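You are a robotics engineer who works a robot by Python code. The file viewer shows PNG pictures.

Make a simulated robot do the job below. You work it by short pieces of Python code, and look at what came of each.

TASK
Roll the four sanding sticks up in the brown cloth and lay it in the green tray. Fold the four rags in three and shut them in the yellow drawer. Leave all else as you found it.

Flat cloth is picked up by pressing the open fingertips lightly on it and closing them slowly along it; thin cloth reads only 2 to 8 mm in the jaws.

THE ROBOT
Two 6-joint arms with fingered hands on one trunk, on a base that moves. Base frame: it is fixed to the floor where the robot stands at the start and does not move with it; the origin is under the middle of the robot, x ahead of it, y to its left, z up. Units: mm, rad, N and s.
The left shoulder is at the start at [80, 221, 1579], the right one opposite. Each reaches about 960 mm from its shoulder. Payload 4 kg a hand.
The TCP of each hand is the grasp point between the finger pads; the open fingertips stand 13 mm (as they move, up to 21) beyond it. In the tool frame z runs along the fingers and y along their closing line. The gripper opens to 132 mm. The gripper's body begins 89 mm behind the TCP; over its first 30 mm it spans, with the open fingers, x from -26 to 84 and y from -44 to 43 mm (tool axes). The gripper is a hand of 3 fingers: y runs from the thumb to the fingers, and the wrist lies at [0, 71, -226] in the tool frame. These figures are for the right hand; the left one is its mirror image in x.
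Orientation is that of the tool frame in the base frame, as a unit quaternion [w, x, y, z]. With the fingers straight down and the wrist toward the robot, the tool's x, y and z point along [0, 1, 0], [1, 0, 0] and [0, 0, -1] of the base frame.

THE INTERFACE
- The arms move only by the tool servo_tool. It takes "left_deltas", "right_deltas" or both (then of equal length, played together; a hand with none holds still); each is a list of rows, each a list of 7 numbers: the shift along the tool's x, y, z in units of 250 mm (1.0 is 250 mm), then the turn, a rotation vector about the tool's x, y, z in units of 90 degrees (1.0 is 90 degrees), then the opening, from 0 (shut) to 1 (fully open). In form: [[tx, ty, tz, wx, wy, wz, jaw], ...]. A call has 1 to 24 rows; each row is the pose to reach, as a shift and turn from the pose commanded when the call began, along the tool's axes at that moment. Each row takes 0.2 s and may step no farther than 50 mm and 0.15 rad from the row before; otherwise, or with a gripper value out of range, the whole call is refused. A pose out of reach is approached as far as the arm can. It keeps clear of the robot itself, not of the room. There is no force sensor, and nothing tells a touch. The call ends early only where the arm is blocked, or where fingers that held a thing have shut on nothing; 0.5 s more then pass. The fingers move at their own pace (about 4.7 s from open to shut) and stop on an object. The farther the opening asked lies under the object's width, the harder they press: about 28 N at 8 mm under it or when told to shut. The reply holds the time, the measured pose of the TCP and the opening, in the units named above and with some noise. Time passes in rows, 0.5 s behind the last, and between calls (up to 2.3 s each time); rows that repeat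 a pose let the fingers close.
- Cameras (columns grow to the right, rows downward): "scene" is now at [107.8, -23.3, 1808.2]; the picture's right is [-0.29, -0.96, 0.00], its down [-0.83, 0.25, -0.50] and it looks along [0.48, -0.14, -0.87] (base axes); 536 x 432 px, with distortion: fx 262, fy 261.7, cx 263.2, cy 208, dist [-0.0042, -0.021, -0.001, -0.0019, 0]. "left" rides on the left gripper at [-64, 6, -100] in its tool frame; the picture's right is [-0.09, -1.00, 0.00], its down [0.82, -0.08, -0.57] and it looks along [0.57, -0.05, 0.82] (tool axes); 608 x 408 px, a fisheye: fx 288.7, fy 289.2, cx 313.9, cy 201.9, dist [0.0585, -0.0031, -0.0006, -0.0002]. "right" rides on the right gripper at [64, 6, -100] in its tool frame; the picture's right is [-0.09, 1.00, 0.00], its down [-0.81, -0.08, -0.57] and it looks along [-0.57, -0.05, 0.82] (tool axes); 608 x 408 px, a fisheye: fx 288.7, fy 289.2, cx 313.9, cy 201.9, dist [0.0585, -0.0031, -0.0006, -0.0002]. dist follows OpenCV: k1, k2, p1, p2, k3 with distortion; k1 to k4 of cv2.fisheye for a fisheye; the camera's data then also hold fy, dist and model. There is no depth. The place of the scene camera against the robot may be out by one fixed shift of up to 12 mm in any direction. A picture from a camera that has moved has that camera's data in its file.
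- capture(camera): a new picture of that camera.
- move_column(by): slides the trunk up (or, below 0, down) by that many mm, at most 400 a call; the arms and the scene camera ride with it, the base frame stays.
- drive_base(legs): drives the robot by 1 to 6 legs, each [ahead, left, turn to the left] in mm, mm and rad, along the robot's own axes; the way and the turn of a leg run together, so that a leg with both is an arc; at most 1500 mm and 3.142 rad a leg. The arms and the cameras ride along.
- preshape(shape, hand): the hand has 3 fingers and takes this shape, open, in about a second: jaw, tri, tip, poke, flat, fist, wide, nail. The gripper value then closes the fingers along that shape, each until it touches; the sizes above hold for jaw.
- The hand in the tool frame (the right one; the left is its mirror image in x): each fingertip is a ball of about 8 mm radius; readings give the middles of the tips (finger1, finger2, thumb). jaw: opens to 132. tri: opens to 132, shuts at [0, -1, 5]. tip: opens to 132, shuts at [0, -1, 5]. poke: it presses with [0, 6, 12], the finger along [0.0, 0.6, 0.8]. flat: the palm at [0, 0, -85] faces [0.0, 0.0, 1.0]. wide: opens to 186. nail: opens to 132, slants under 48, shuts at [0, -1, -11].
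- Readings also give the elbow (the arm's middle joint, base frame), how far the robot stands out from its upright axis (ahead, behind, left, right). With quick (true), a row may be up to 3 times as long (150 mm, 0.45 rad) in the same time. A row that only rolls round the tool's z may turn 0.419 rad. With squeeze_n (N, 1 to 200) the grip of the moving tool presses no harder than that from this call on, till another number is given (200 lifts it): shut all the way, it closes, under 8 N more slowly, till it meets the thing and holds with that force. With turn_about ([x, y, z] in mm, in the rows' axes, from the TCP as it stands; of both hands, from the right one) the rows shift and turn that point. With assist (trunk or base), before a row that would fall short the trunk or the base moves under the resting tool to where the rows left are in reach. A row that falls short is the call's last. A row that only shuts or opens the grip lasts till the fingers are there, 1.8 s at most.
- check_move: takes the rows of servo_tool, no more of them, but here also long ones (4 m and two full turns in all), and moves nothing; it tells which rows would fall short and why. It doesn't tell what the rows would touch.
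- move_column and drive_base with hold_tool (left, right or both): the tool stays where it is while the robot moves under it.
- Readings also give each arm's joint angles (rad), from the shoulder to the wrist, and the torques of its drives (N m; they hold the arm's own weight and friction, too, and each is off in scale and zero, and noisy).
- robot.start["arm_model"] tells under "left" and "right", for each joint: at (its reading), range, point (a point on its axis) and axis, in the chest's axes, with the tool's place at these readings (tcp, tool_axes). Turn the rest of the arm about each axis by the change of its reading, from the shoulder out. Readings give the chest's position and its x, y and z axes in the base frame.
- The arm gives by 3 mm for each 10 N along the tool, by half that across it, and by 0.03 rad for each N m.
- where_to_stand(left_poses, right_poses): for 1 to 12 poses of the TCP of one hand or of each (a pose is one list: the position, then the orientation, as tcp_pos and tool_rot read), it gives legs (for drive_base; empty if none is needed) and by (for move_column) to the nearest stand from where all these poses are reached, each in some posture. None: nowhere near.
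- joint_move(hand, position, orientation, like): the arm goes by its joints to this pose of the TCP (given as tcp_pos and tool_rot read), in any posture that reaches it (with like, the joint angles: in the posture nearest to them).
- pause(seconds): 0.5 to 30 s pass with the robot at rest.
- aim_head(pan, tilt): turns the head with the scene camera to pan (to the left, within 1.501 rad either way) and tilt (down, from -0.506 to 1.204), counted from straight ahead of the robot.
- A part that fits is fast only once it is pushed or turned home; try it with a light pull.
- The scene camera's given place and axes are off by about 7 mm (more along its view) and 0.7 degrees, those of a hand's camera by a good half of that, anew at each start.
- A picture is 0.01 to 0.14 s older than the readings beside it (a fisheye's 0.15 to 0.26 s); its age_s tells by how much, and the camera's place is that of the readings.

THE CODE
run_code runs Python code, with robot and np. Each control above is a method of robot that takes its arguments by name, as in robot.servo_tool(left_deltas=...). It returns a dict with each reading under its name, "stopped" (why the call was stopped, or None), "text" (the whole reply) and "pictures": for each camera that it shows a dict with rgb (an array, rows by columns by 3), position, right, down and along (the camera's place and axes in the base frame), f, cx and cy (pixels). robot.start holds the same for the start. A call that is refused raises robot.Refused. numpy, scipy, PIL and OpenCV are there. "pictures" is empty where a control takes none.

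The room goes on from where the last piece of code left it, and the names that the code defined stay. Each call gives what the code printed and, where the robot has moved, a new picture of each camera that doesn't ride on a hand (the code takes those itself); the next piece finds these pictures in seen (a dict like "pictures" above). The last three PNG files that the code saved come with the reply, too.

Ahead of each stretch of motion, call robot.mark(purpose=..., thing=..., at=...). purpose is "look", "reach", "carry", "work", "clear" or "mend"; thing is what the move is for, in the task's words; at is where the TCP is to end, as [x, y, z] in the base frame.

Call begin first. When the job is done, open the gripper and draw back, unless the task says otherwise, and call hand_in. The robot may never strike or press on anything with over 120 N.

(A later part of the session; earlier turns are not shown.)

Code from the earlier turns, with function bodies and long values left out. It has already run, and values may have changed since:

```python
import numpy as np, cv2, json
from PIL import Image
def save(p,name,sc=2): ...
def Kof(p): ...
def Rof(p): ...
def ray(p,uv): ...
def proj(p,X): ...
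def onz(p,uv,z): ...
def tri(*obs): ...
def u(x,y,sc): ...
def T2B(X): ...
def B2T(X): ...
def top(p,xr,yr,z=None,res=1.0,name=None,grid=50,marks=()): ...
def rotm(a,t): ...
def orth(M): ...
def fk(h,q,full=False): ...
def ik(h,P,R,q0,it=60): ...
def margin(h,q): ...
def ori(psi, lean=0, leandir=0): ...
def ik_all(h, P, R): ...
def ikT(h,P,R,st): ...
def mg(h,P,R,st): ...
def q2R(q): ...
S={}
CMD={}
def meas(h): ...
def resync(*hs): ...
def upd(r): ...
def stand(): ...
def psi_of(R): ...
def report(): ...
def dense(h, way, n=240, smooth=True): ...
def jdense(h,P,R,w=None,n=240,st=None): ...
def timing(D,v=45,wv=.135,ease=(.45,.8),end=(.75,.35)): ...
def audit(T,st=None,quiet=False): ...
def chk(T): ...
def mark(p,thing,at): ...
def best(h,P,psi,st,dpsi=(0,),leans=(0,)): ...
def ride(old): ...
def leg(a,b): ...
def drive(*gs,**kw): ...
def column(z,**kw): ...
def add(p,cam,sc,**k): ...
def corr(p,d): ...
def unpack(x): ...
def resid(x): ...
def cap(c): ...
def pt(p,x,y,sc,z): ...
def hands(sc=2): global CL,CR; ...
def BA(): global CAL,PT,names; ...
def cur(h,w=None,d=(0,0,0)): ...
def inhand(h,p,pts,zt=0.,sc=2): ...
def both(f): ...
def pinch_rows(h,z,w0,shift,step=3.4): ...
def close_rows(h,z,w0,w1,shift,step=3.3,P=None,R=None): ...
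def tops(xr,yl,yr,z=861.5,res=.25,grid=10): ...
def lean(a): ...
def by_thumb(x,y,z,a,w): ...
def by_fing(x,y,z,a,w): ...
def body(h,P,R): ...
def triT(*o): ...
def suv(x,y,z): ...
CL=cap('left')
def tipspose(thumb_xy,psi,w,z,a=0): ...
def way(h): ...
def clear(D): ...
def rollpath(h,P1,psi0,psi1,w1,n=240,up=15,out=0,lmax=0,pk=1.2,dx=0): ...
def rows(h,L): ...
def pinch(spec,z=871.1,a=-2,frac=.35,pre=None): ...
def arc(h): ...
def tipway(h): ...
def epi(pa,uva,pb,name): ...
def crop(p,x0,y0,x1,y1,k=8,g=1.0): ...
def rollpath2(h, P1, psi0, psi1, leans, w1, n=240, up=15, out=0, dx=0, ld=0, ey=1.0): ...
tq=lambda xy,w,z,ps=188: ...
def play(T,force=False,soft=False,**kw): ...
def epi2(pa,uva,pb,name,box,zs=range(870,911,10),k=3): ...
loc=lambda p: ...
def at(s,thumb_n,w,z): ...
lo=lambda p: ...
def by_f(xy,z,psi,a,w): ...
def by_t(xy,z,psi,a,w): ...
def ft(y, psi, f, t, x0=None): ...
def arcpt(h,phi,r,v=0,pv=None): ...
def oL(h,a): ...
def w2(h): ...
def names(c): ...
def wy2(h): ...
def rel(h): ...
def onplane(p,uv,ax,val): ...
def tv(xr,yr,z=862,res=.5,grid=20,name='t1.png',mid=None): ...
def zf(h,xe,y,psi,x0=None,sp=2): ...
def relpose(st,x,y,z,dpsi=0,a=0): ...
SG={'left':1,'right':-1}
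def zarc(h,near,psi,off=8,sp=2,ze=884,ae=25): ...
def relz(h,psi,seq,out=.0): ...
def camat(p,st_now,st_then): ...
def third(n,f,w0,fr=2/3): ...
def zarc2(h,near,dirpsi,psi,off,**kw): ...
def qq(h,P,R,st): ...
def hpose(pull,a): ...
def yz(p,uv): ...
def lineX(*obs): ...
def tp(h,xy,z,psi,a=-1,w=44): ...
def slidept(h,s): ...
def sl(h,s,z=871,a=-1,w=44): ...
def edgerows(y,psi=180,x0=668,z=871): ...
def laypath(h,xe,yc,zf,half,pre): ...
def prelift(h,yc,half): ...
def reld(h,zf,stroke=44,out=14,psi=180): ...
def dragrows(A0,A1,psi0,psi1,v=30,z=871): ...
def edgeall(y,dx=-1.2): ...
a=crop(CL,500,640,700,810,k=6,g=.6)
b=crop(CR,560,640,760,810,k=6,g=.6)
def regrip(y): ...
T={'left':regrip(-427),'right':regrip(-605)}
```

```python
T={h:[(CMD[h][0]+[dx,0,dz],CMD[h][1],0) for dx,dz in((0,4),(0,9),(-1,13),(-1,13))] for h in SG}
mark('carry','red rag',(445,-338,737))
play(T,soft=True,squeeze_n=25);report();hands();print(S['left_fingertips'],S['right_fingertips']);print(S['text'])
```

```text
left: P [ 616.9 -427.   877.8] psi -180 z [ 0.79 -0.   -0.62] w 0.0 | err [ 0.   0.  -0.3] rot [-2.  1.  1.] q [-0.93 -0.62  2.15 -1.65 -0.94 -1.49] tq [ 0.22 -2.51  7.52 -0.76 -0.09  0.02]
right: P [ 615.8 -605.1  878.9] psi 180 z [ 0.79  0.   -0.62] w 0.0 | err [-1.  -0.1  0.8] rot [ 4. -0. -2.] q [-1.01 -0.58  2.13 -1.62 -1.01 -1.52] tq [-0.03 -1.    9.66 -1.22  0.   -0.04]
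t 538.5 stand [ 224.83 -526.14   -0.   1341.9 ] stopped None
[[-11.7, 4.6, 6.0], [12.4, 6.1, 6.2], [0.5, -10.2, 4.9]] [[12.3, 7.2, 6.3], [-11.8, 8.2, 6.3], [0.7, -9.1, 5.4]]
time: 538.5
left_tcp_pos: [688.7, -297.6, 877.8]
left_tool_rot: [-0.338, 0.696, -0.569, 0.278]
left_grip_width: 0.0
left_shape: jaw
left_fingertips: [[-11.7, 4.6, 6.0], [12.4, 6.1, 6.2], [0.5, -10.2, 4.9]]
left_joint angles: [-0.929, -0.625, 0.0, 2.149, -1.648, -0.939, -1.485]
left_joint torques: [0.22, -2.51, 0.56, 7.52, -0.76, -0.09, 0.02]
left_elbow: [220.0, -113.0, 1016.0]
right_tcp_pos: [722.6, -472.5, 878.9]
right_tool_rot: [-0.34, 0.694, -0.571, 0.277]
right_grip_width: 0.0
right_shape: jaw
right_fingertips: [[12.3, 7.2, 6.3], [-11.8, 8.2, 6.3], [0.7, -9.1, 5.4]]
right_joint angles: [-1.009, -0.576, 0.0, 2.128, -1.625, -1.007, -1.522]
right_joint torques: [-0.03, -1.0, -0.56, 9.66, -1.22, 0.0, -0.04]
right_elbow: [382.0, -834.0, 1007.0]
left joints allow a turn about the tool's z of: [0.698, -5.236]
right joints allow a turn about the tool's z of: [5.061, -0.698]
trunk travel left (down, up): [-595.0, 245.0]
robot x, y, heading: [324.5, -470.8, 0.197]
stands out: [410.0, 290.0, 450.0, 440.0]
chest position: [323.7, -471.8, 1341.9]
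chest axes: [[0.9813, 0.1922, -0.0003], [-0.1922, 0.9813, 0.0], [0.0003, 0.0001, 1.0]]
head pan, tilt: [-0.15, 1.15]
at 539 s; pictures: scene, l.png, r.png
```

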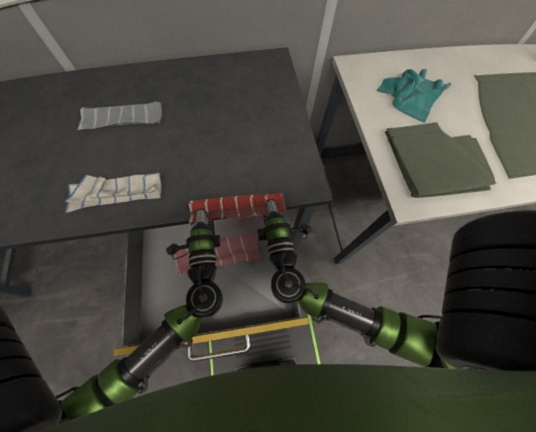

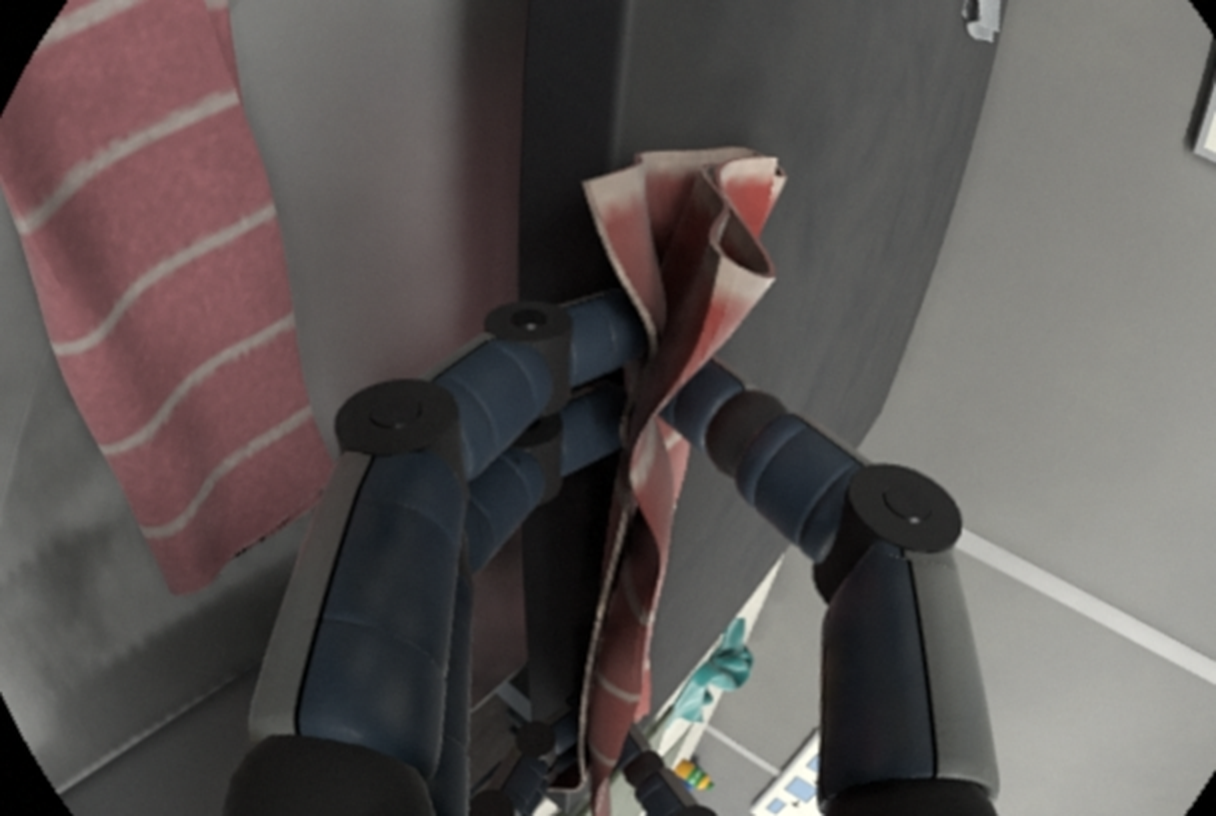

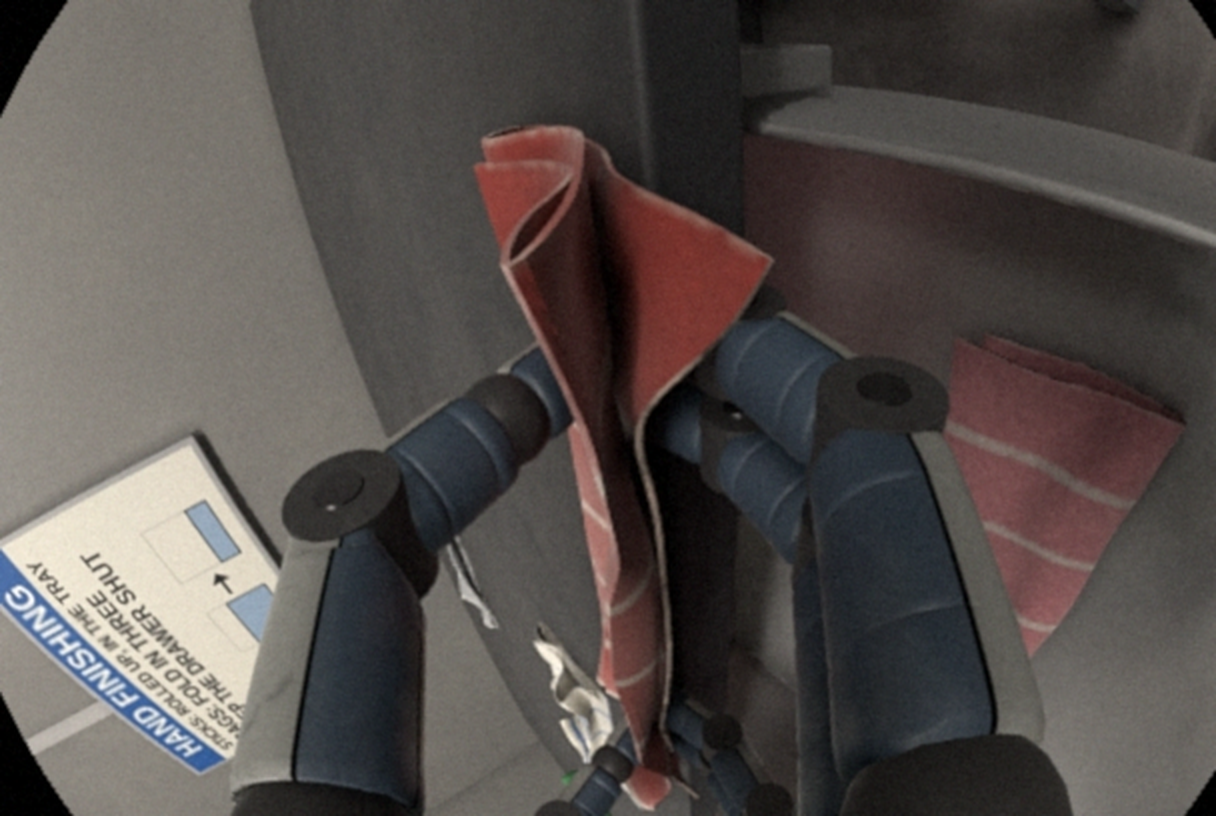

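```python
W={h:[((CMD[h][0][0]-20,CMD[h][0][1]+SG[h]*.7,886),ori(180,51,0),0),((572,CMD[h][0][1]+SG[h]*1.5,886),ori(180,47,0),0)] for h in SG}
T=timing({h:dense(h,W[h]) for h in SG},v=16,wv=.1);audit(T)
play(T,soft=True,squeeze_n=25);report();hands()
```

```text
left 5 rows; margin 0.31 at 4 [-1.13 -0.69  2.25 -1.51 -1.13 -1.59] max joint step 0.07 elbow min 2.16
right 5 rows; margin 0.34 at 4 [-1.18 -0.64  2.23 -1.5  -1.18 -1.62] max joint step 0.06 elbow min 2.14
left: P [ 571.9 -426.1  886.3] psi -180 z [ 0.73 -0.   -0.68] w 0.0 | err [-0.1 -0.6  0.3] rot [-2. -1. -1.] q [-1.15 -0.69  2.25 -1.52 -1.16 -1.58] tq [ 0.71 -4.52  7.26 -0.84 -0.61 -0.28]
right: P [ 571.5 -606.1  886.6] psi 180 z [ 0.73  0.   -0.68] w 0.0 | err [-0.5  0.4  0.6] rot [ 2.  0. -0.] q [-1.21 -0.64  2.23 -1.5  -1.2  -1.62] tq [ 1.18 -3.7   9.68 -1.24 -0.32 -0.4 ]
t 540.4 stand [ 224.83 -526.14   -0.   1341.9 ] stopped None
at 541 s; pictures: scene, l.png, r.png
```

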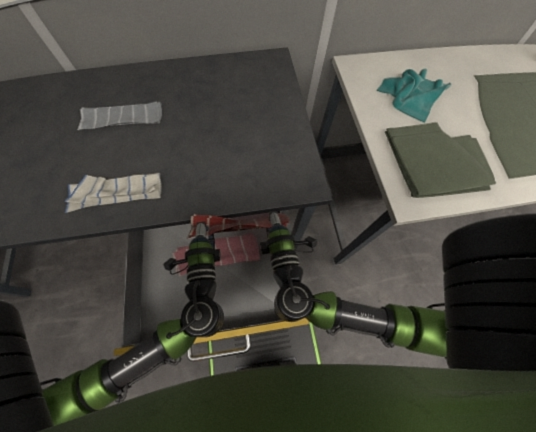

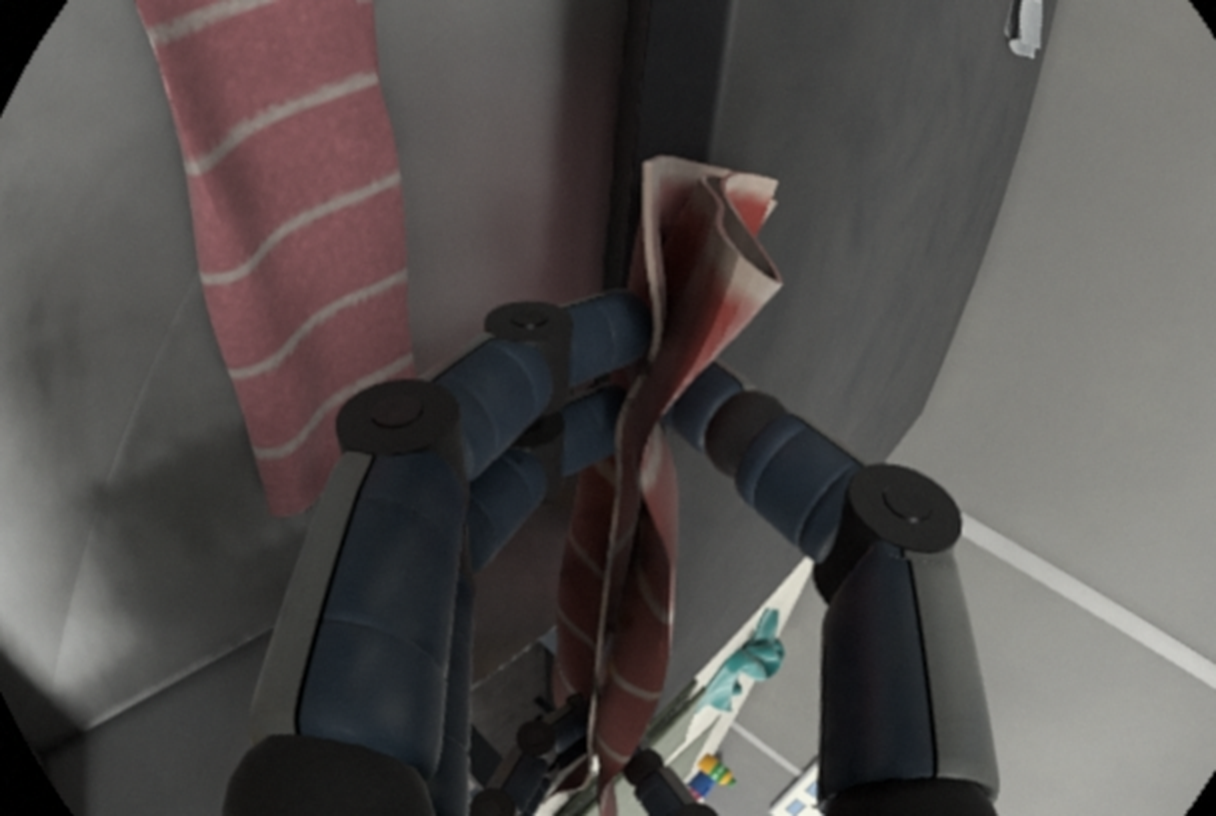

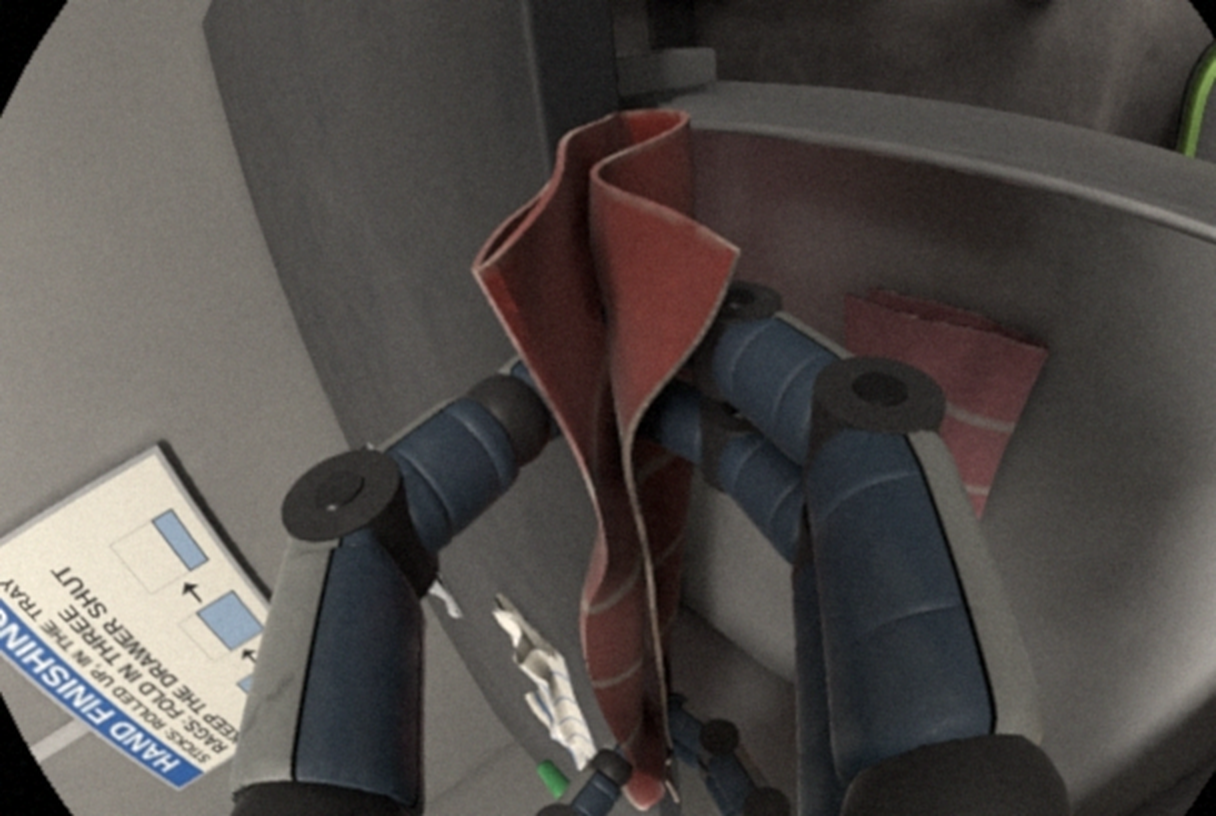

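```python
drive((115,-440,0.0,1342))
W={}
for h in SG:
    y=-429+SG[h]*90.5
    W[h]=[((462,y,815),ori(180,41,0),0),((467,y,772),ori(180,38,0),0),((458,y,751),ori(180,32,0),0),((444,y,737),ori(180,26,0),0)]
T=timing({h:dense(h,W[h]) for h in SG},v=lambda s:24-10*s,wv=.1);audit(T)
play(T,soft=True,squeeze_n=25);report();hands();tv((380,620),(-600,-270),z=718)
```

```text
left: P [ 461.4 -335.5  886.6] psi -180 z [ 0.73  0.   -0.68] w 0.0 | err [0. 0. 0.] rot [0. 0. 0.] q [-1.15 -0.69  2.25 -1.52 -1.15 -1.58] tq [ 0.83 -4.73  7.2  -0.93 -0.45 -0.21]
right: P [ 461.5 -515.4  887.3] psi -180 z [ 0.73  0.   -0.68] w 0.0 | err [0. 0. 0.] rot [0. 0. 0.] q [-1.21 -0.64  2.23 -1.5  -1.2  -1.62] tq [ 1.06 -2.75  9.08 -1.38 -0.32 -0.28]
t 546.0 stand [ 114.21 -436.8     0.   1341.9 ] stopped None
left 10 rows; margin 0.34 at 0 [-1.12 -0.68  2.23 -1.51 -1.12 -1.58] max joint step 0.10 elbow min 1.96
right 10 rows; margin 0.36 at 0 [-1.17 -0.63  2.21 -1.49 -1.17 -1.6 ] max joint step 0.10 elbow min 1.95
left: P [ 444.5 -339.6  737.1] psi 180 z [ 0.43 -0.   -0.9 ] w 0.0 | err [ 0.5 -1.1  0.1] rot [-1.  4. -3.] q [-0.95 -0.59  1.98 -1.18 -0.93 -1.65] tq [ 1.58 -3.99  6.86 -0.67 -0.41 -0.3 ]
right: P [ 444.4 -519.5  737.2] psi 180 z [ 0.43 -0.   -0.9 ] w 0.0 | err [0.4 0.  0.2] rot [-1.  4. -3.] q [-1.01 -0.56  1.96 -1.18 -1.   -1.64] tq [ 1.92 -3.37  8.76 -0.92 -0.25 -0.4 ]
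t 548.7 stand [ 115.47 -437.67    0.   1341.9 ] stopped None
at 550 s; pictures: scene, l.png, r.png, t1.png
```

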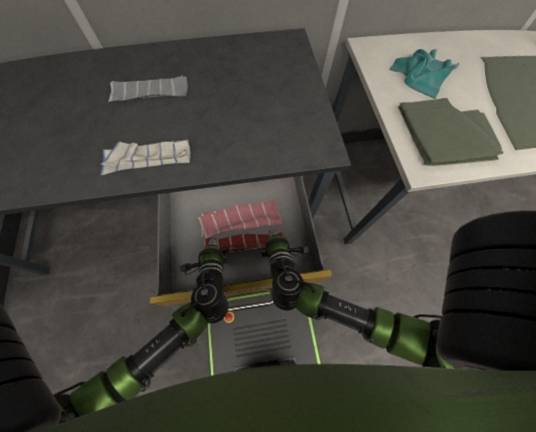

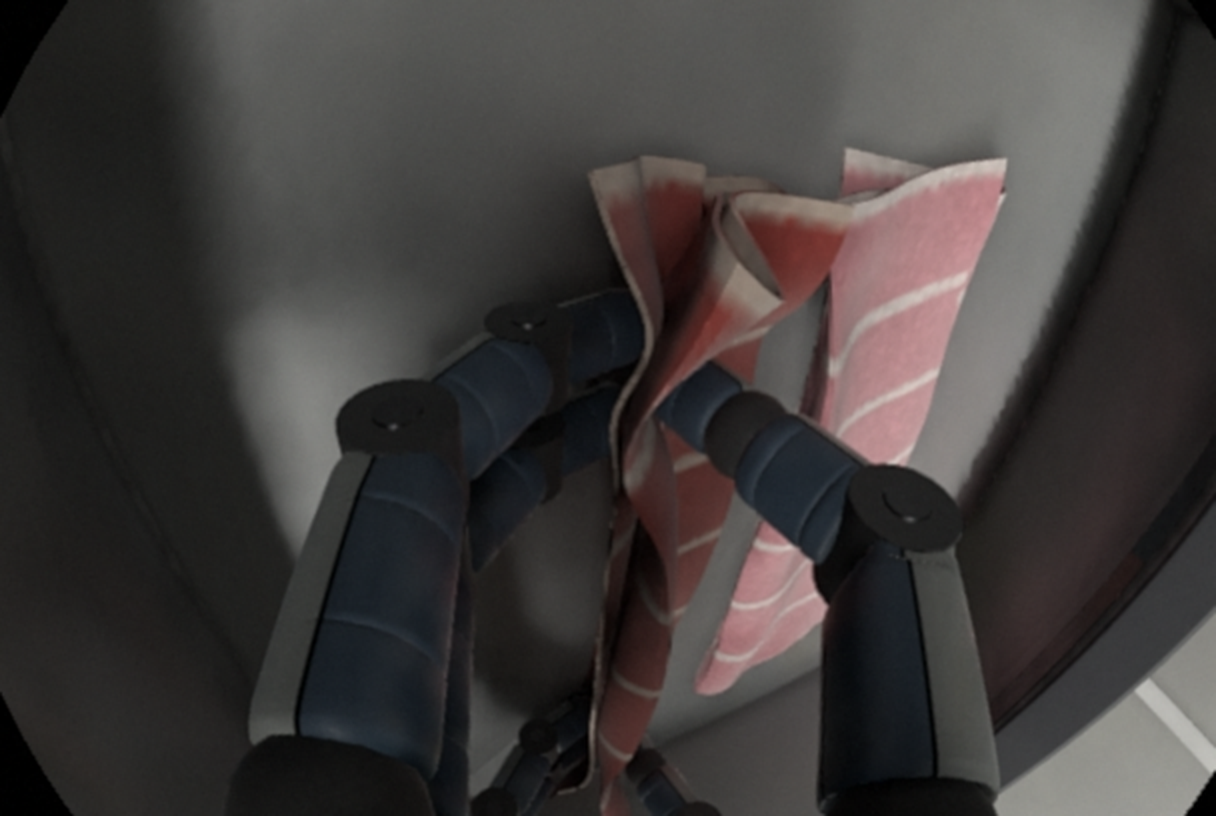

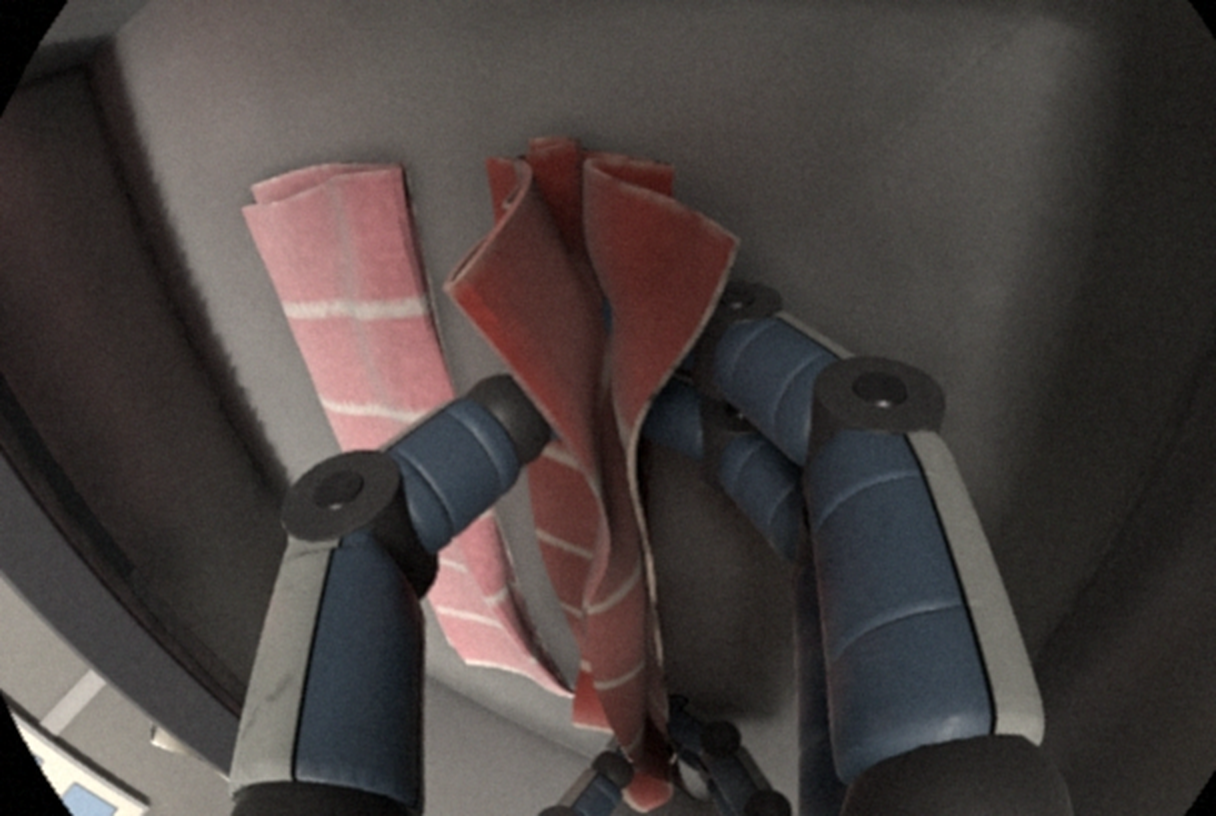

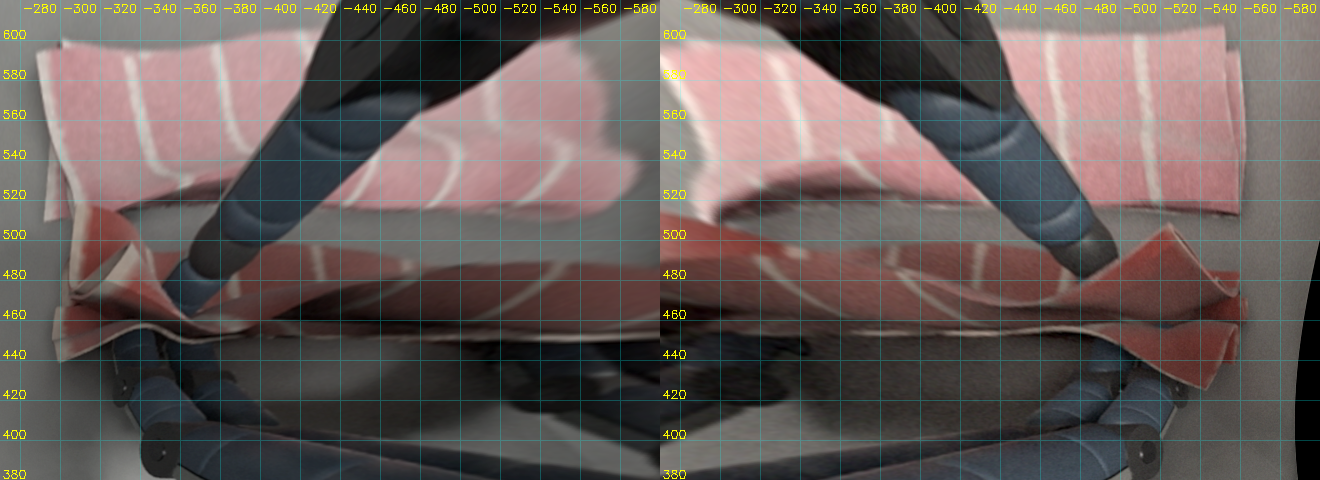

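```python
a=crop(CL,560,130,880,410,k=4,g=.55);b=crop(CR,430,110,750,390,k=4,g=.55)
c=crop(CL,500,536,820,816,k=4,g=.5);d=crop(CR,470,536,790,816,k=4,g=.5)
Image.fromarray(np.vstack([np.hstack([a,b]),np.hstack([c,d])])).save('t1.png')
Image.fromarray(crop(seen['scene'],360,380,600,540,k=9,g=.7)).save('t2.png')
for uv in((487,158),(531,140),(580,140),(672,165),(675,195)): print(uv,pt(CR,*uv,2,716))
```

```text
(487, 158) [ 485.37 -559.25  716.  ]
(531, 140) [ 471.96 -562.78  716.  ]
(580, 140) [ 459.45 -562.23  716.  ]
(672, 165) [ 439.08 -556.8   716.  ]
(675, 195) [ 438.88 -550.59  716.  ]
at 550 s; pictures: t1.png, t2.png
```

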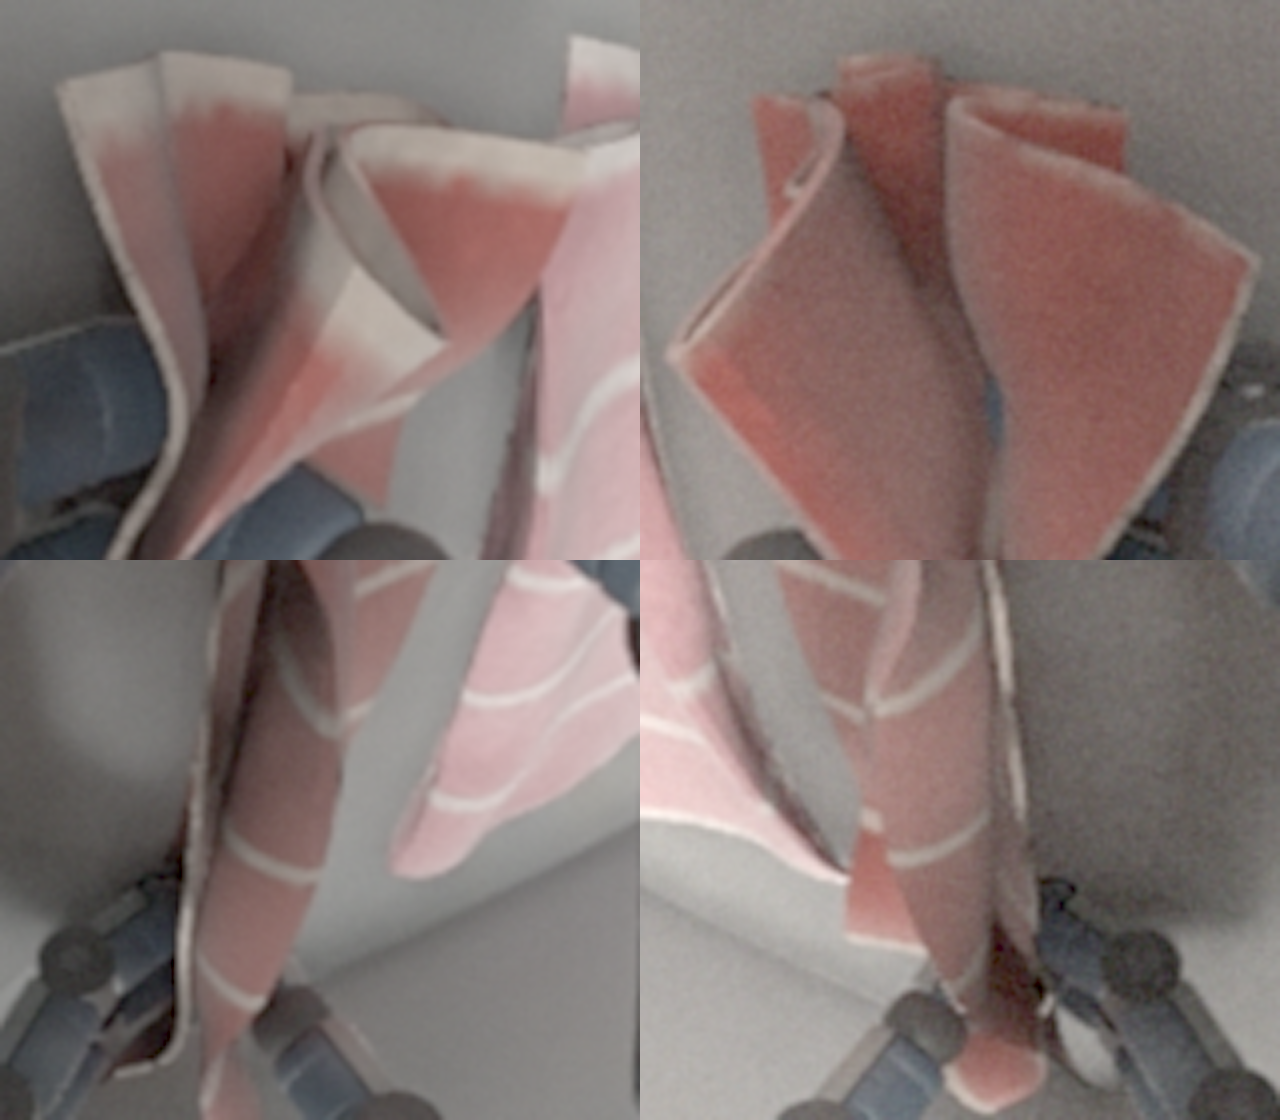

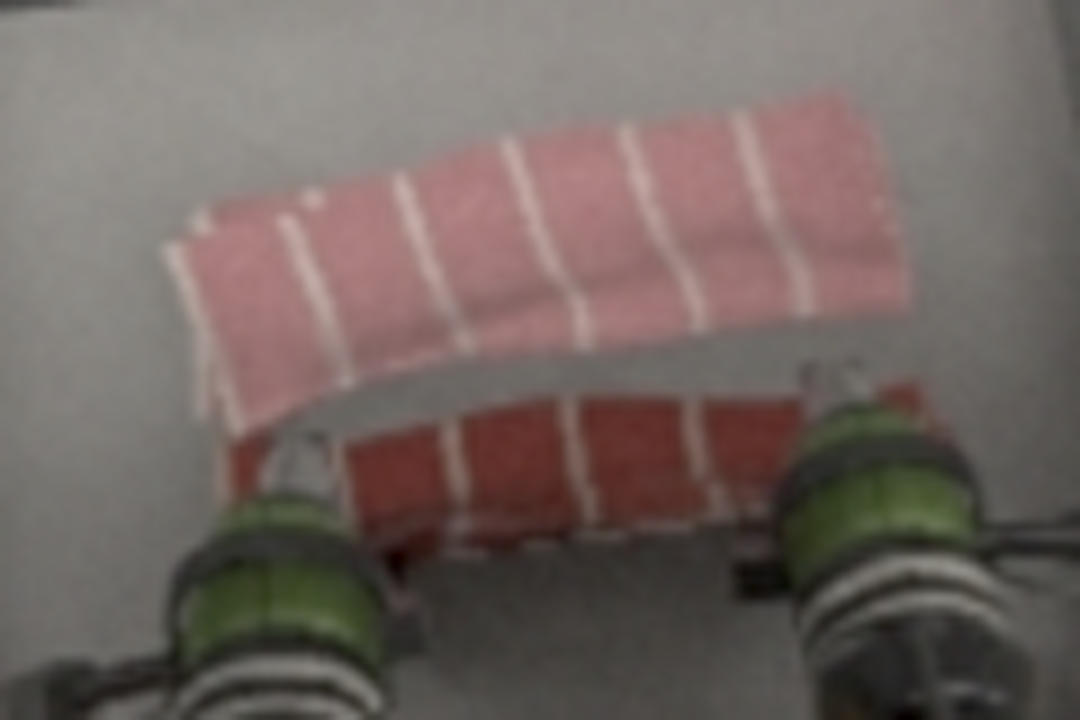

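```python
def relf(h,zf,x0,seq,out=16,psi=180):
    y0=CMD[h][0][1];L=[]
    for dx,z,a,w,o in seq: L.append(by_t((x0-dx,y0+SG[h]*out*o),zf+z,psi,a,w))
    return L
SQF=((7,23.5,25,0,0),(13,23.5,22,0,0),(15,23,17,8,.03),(19,22,11,13,.1),(25,21,5,17,.25),(32,20.5,-2,18,.45),(39,20.5,-9,18,.65),(46,20.5,-16,18,.85),(52,22,-21,18,1),(55,32,-22,18,1),(54,52,-19,20,1),(46,80,-12,24,1))
T={h:relf(h,713,455,SQF) for h in SG};audit(T)
print([round((P+R@[0,52+.25*w,-36])[0]-11) for P,R,w in T['left']])
mark('clear','red rag',T['left'][-1][0])
play(T,soft=True,squeeze_n=25);report();hands();tv((360,620),(-600,-270),z=720)
```

```text
left 12 rows; margin 0.28 at 11 [-0.55 -0.47  2.28 -0.25 -1.4  -2.6 ] max joint step 0.17 elbow min 1.98
right 12 rows; margin 0.30 at 11 [-0.61 -0.45  2.27 -0.27 -1.42 -2.55] max joint step 0.16 elbow min 1.97
[365, 360, 354, 348, 343, 339, 338, 338, 337, 335, 332, 330]
left: P [ 390.6 -323.   801.1] psi 180 z [-0.21  0.   -0.98] w 24.2 | err [ 0.8 -0.5 -0.1] rot [ 2. -0. -1.] q [-0.55 -0.48  2.29 -0.26 -1.4  -2.6 ] tq [ 0.6   0.5   7.29 -0.07  0.39 -0.03]
right: P [ 390.4 -535.6  801.1] psi 180 z [-0.21  0.   -0.98] w 23.9 | err [ 0.6 -0.1 -0.1] rot [ 4.  4. -1.] q [-0.61 -0.45  2.27 -0.27 -1.42 -2.54] tq [ 0.01  1.15 10.   -0.33  0.26 -0.03]
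t 553.1 stand [ 115.76 -437.72    0.   1341.9 ] stopped None
at 553 s; pictures: scene, l.png, r.png, t1.png
```

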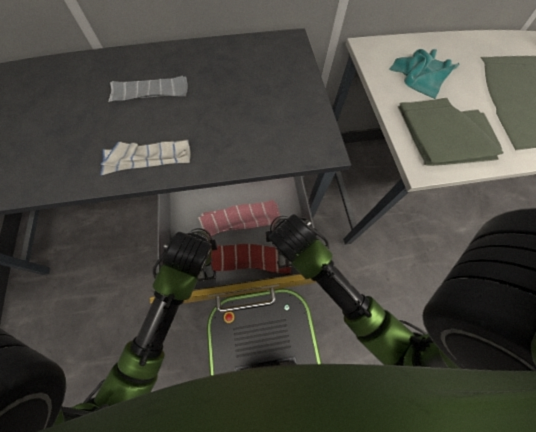

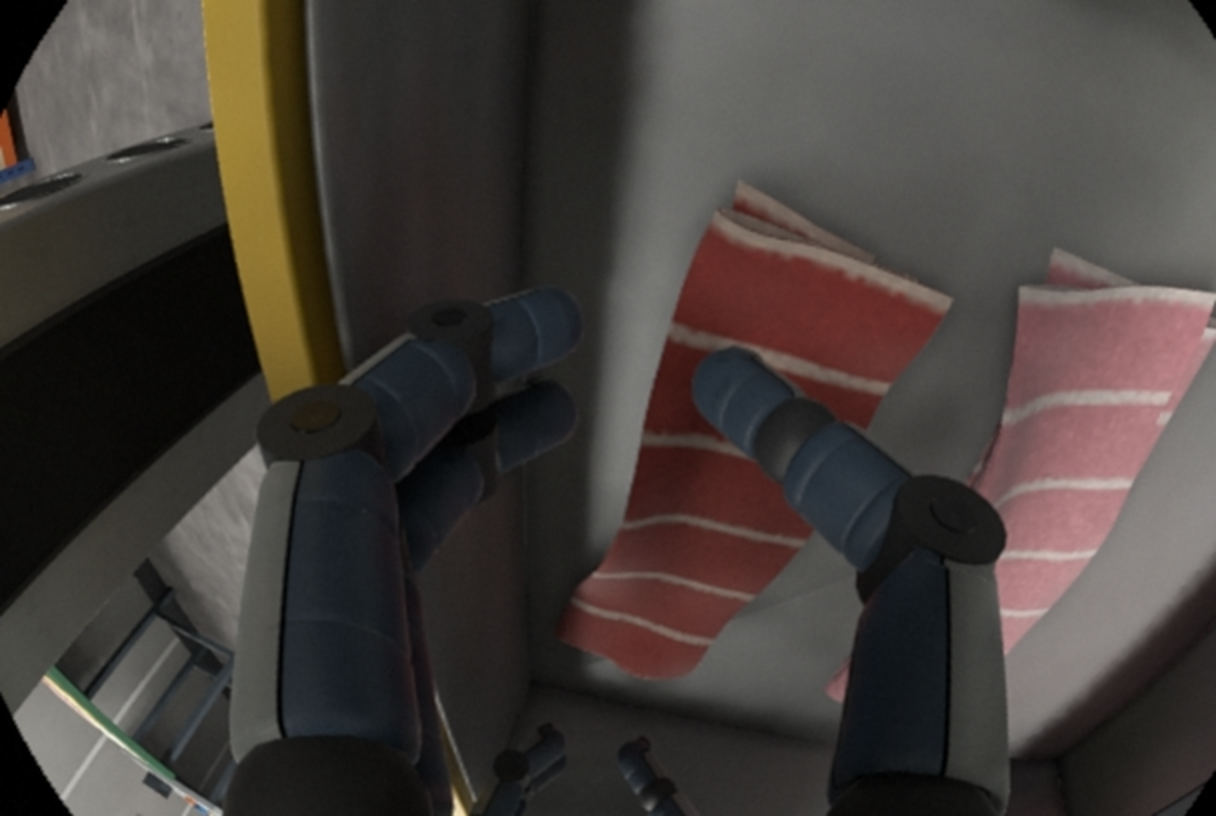

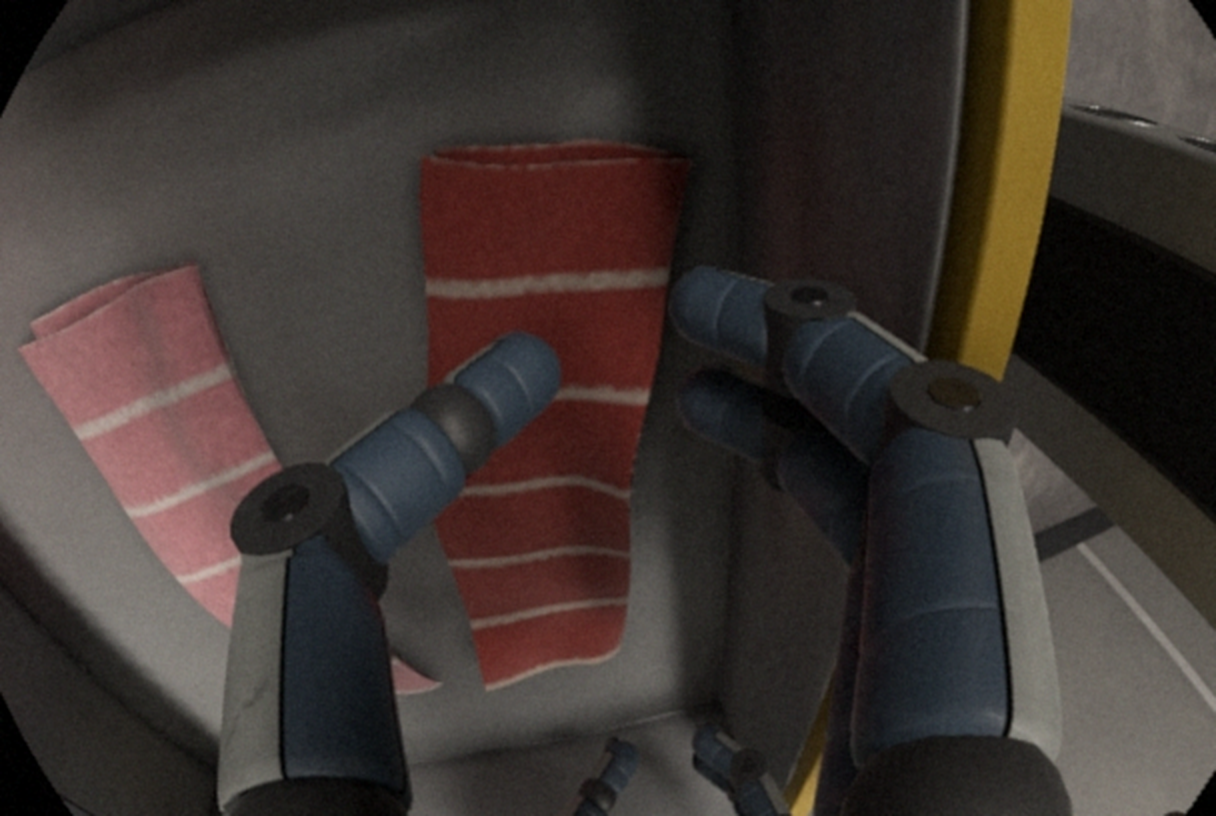

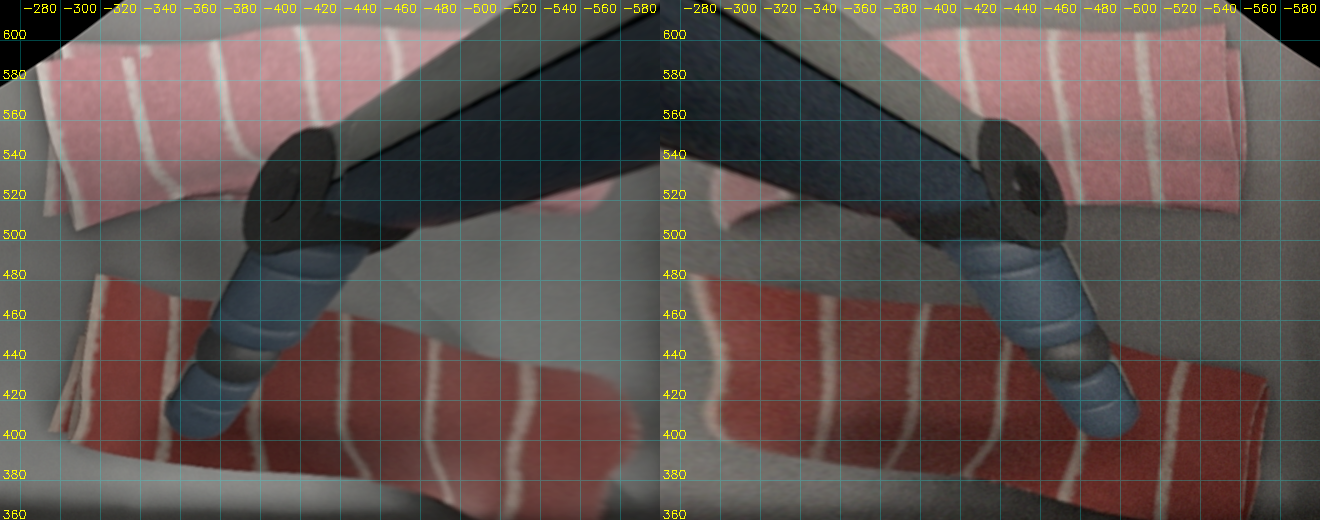

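```python
st=stand()
W={h:[((430,st[1]+SG[h]*98+5,865),ori(180,-5,0),30),((560,st[1]+SG[h]*91,920),ori(180,-1,0),40),(*relpose(st,600,SG[h]*88,922,0,-1),44)] for h in SG}
T=timing({h:dense(h,W[h]) for h in SG},v=46);audit(T)
mark('reach','white rag',(716,-75,875))
play(T);drive((116,-160,0.0,1342));hands();tv((660,860),(-330,0),z=868)
```

```text
left 10 rows; margin 0.10 at 9 [-0.29  0.35  1.77 -0.18 -1.46 -2.9 ] max joint step 0.14 elbow min 1.77
right 10 rows; margin 0.10 at 9 [-0.28  0.35  1.77 -0.18 -1.46 -2.9 ] max joint step 0.14 elbow min 1.77
left: P [715.  -74.  920.8] psi 180 z [-0.02  0.   -1.  ] w 42.1 | err [0. 0. 0.] rot [0. 0. 0.] q [-0.29  0.34  1.78 -0.18 -1.47 -2.9 ] tq [ 0.21 15.18  6.84  0.07  0.59  0.02]
right: P [ 715.2 -250.2  920.6] psi -180 z [-0.02 -0.   -1.  ] w 42.1 | err [0. 0. 0.] rot [0. 0. 0.] q [-0.28  0.34  1.78 -0.18 -1.47 -2.9 ] tq [ 0.54 16.96  9.05 -0.26  0.47 -0.08]
t 558.1 stand [ 116.26 -162.06    0.   1341.9 ] stopped None
at 558 s; pictures: scene, l.png, r.png, t1.png
```

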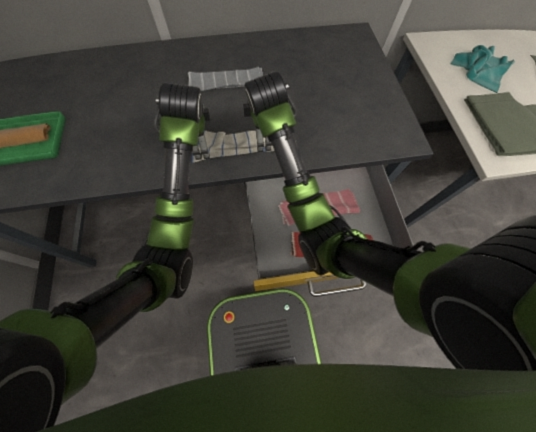

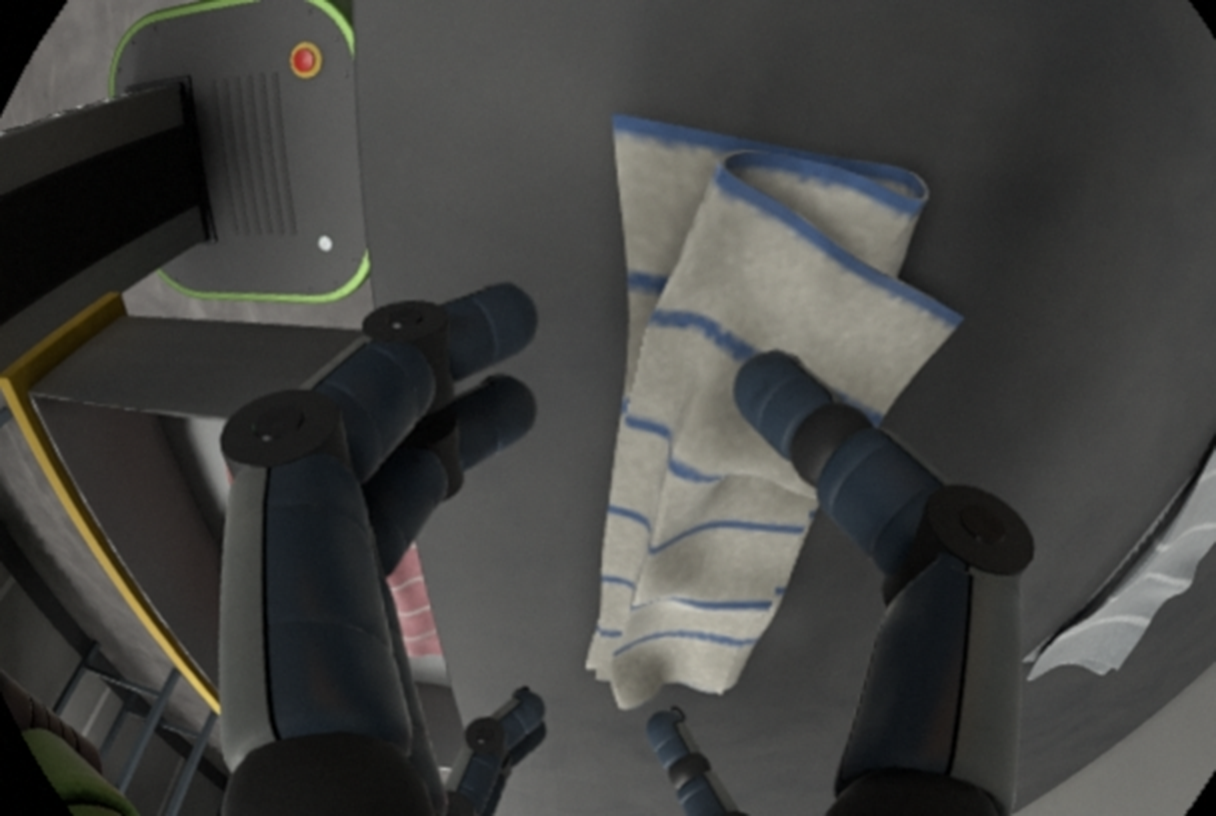

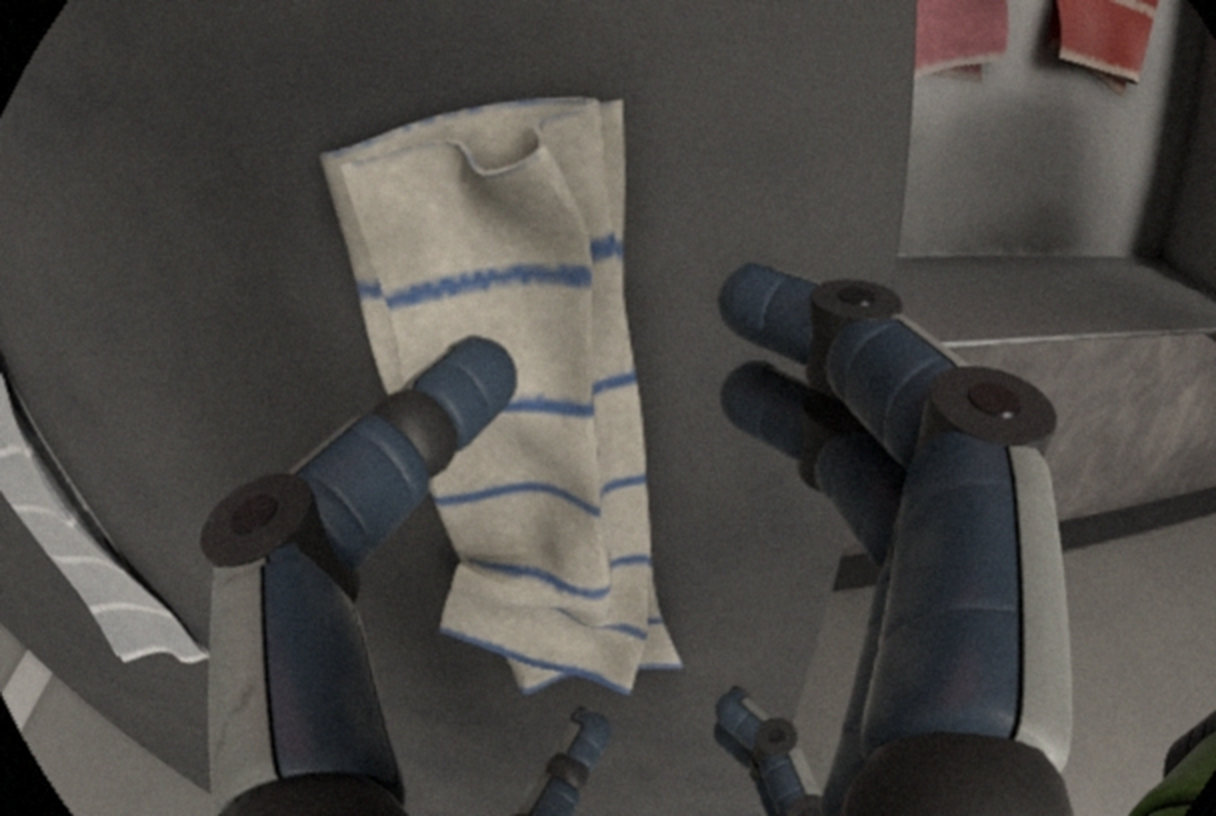

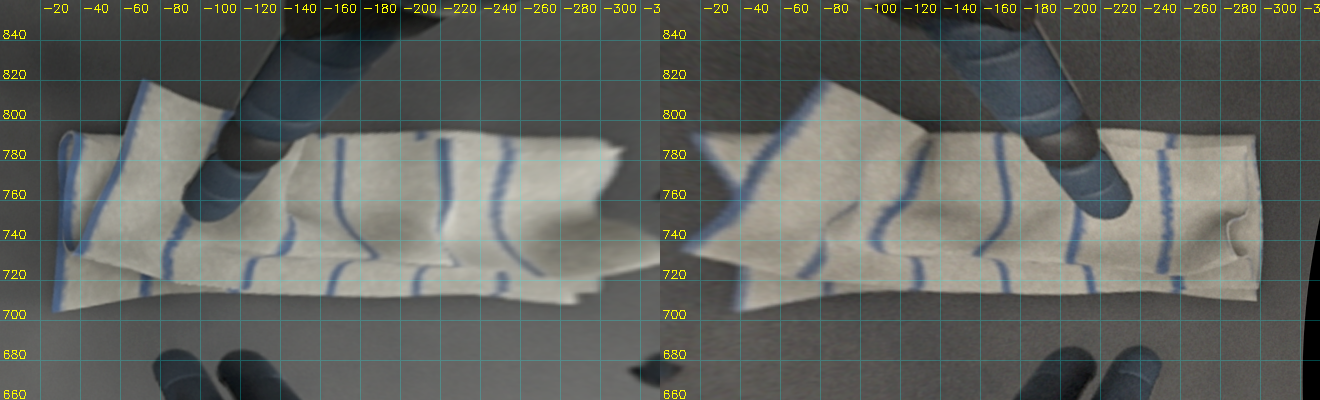

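```python
Lw=[((745,-82,908),ori(178),36),((772,-89,897),ori(176.5),28),((786,-92,888),ori(176),20),((787,-92,881),ori(176),14),((787,-92,878.3),ori(176),12)]
for s in (.15,.35,.58,.8,1):
    Lw.append((np.array([787,-92,878.3])+s*np.array([-17,24,0]),ori(176+20*s),12))
Lw+=[((770,-68,886),ori(195),14),((762,-69,897),ori(190),20),((745,-71,902),ori(185),26),((730,-72,902),ori(181),32)]
Rw=[by_t((745,-251),z,180,-1,44) for z in(903,888,877,871)];Rw+=[by_t((745,-251),869.8,180,-1,44)]*(len(Lw)-4)
T={'left':Lw,'right':Rw};audit(T)
mark('mend','white rag',(770,-68,878))
play(T,soft=True);report();hands();tv((660,860),(-330,0),z=868)
```

```text
left 14 rows; margin 0.06 at 2 [-0.28  0.49  1.44 -0.14 -1.24 -2.94] max joint step 0.13 elbow min 1.42
right 14 rows; margin 0.11 at 0 [-0.28  0.33  1.76 -0.18 -1.42 -2.9 ] max joint step 0.04 elbow min 1.70
left: P [728.6 -72.6 902.7] psi -179 z [ 0.  0. -1.] w 32.5 | err [-1.4 -0.6  0.7] rot [ 3. -3.  6.] q [-0.28  0.34  1.72 -0.2  -1.38 -2.87] tq [ 0.09 14.84  7.43 -0.02  0.49 -0.02]
right: P [ 714.9 -251.6  876. ] psi -180 z [-0.01 -0.   -1.  ] w 43.7 | err [ 0.4 -0.6  1.7] rot [-1. -3.  2.] q [-0.28  0.29  1.71 -0.18 -1.34 -2.88] tq [ 0.27 14.01  7.22 -0.05  0.31 -0.03]
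t 562.2 stand [ 115.53 -163.14    0.   1341.9 ] stopped None
at 562 s; pictures: scene, l.png, r.png, t1.png
```

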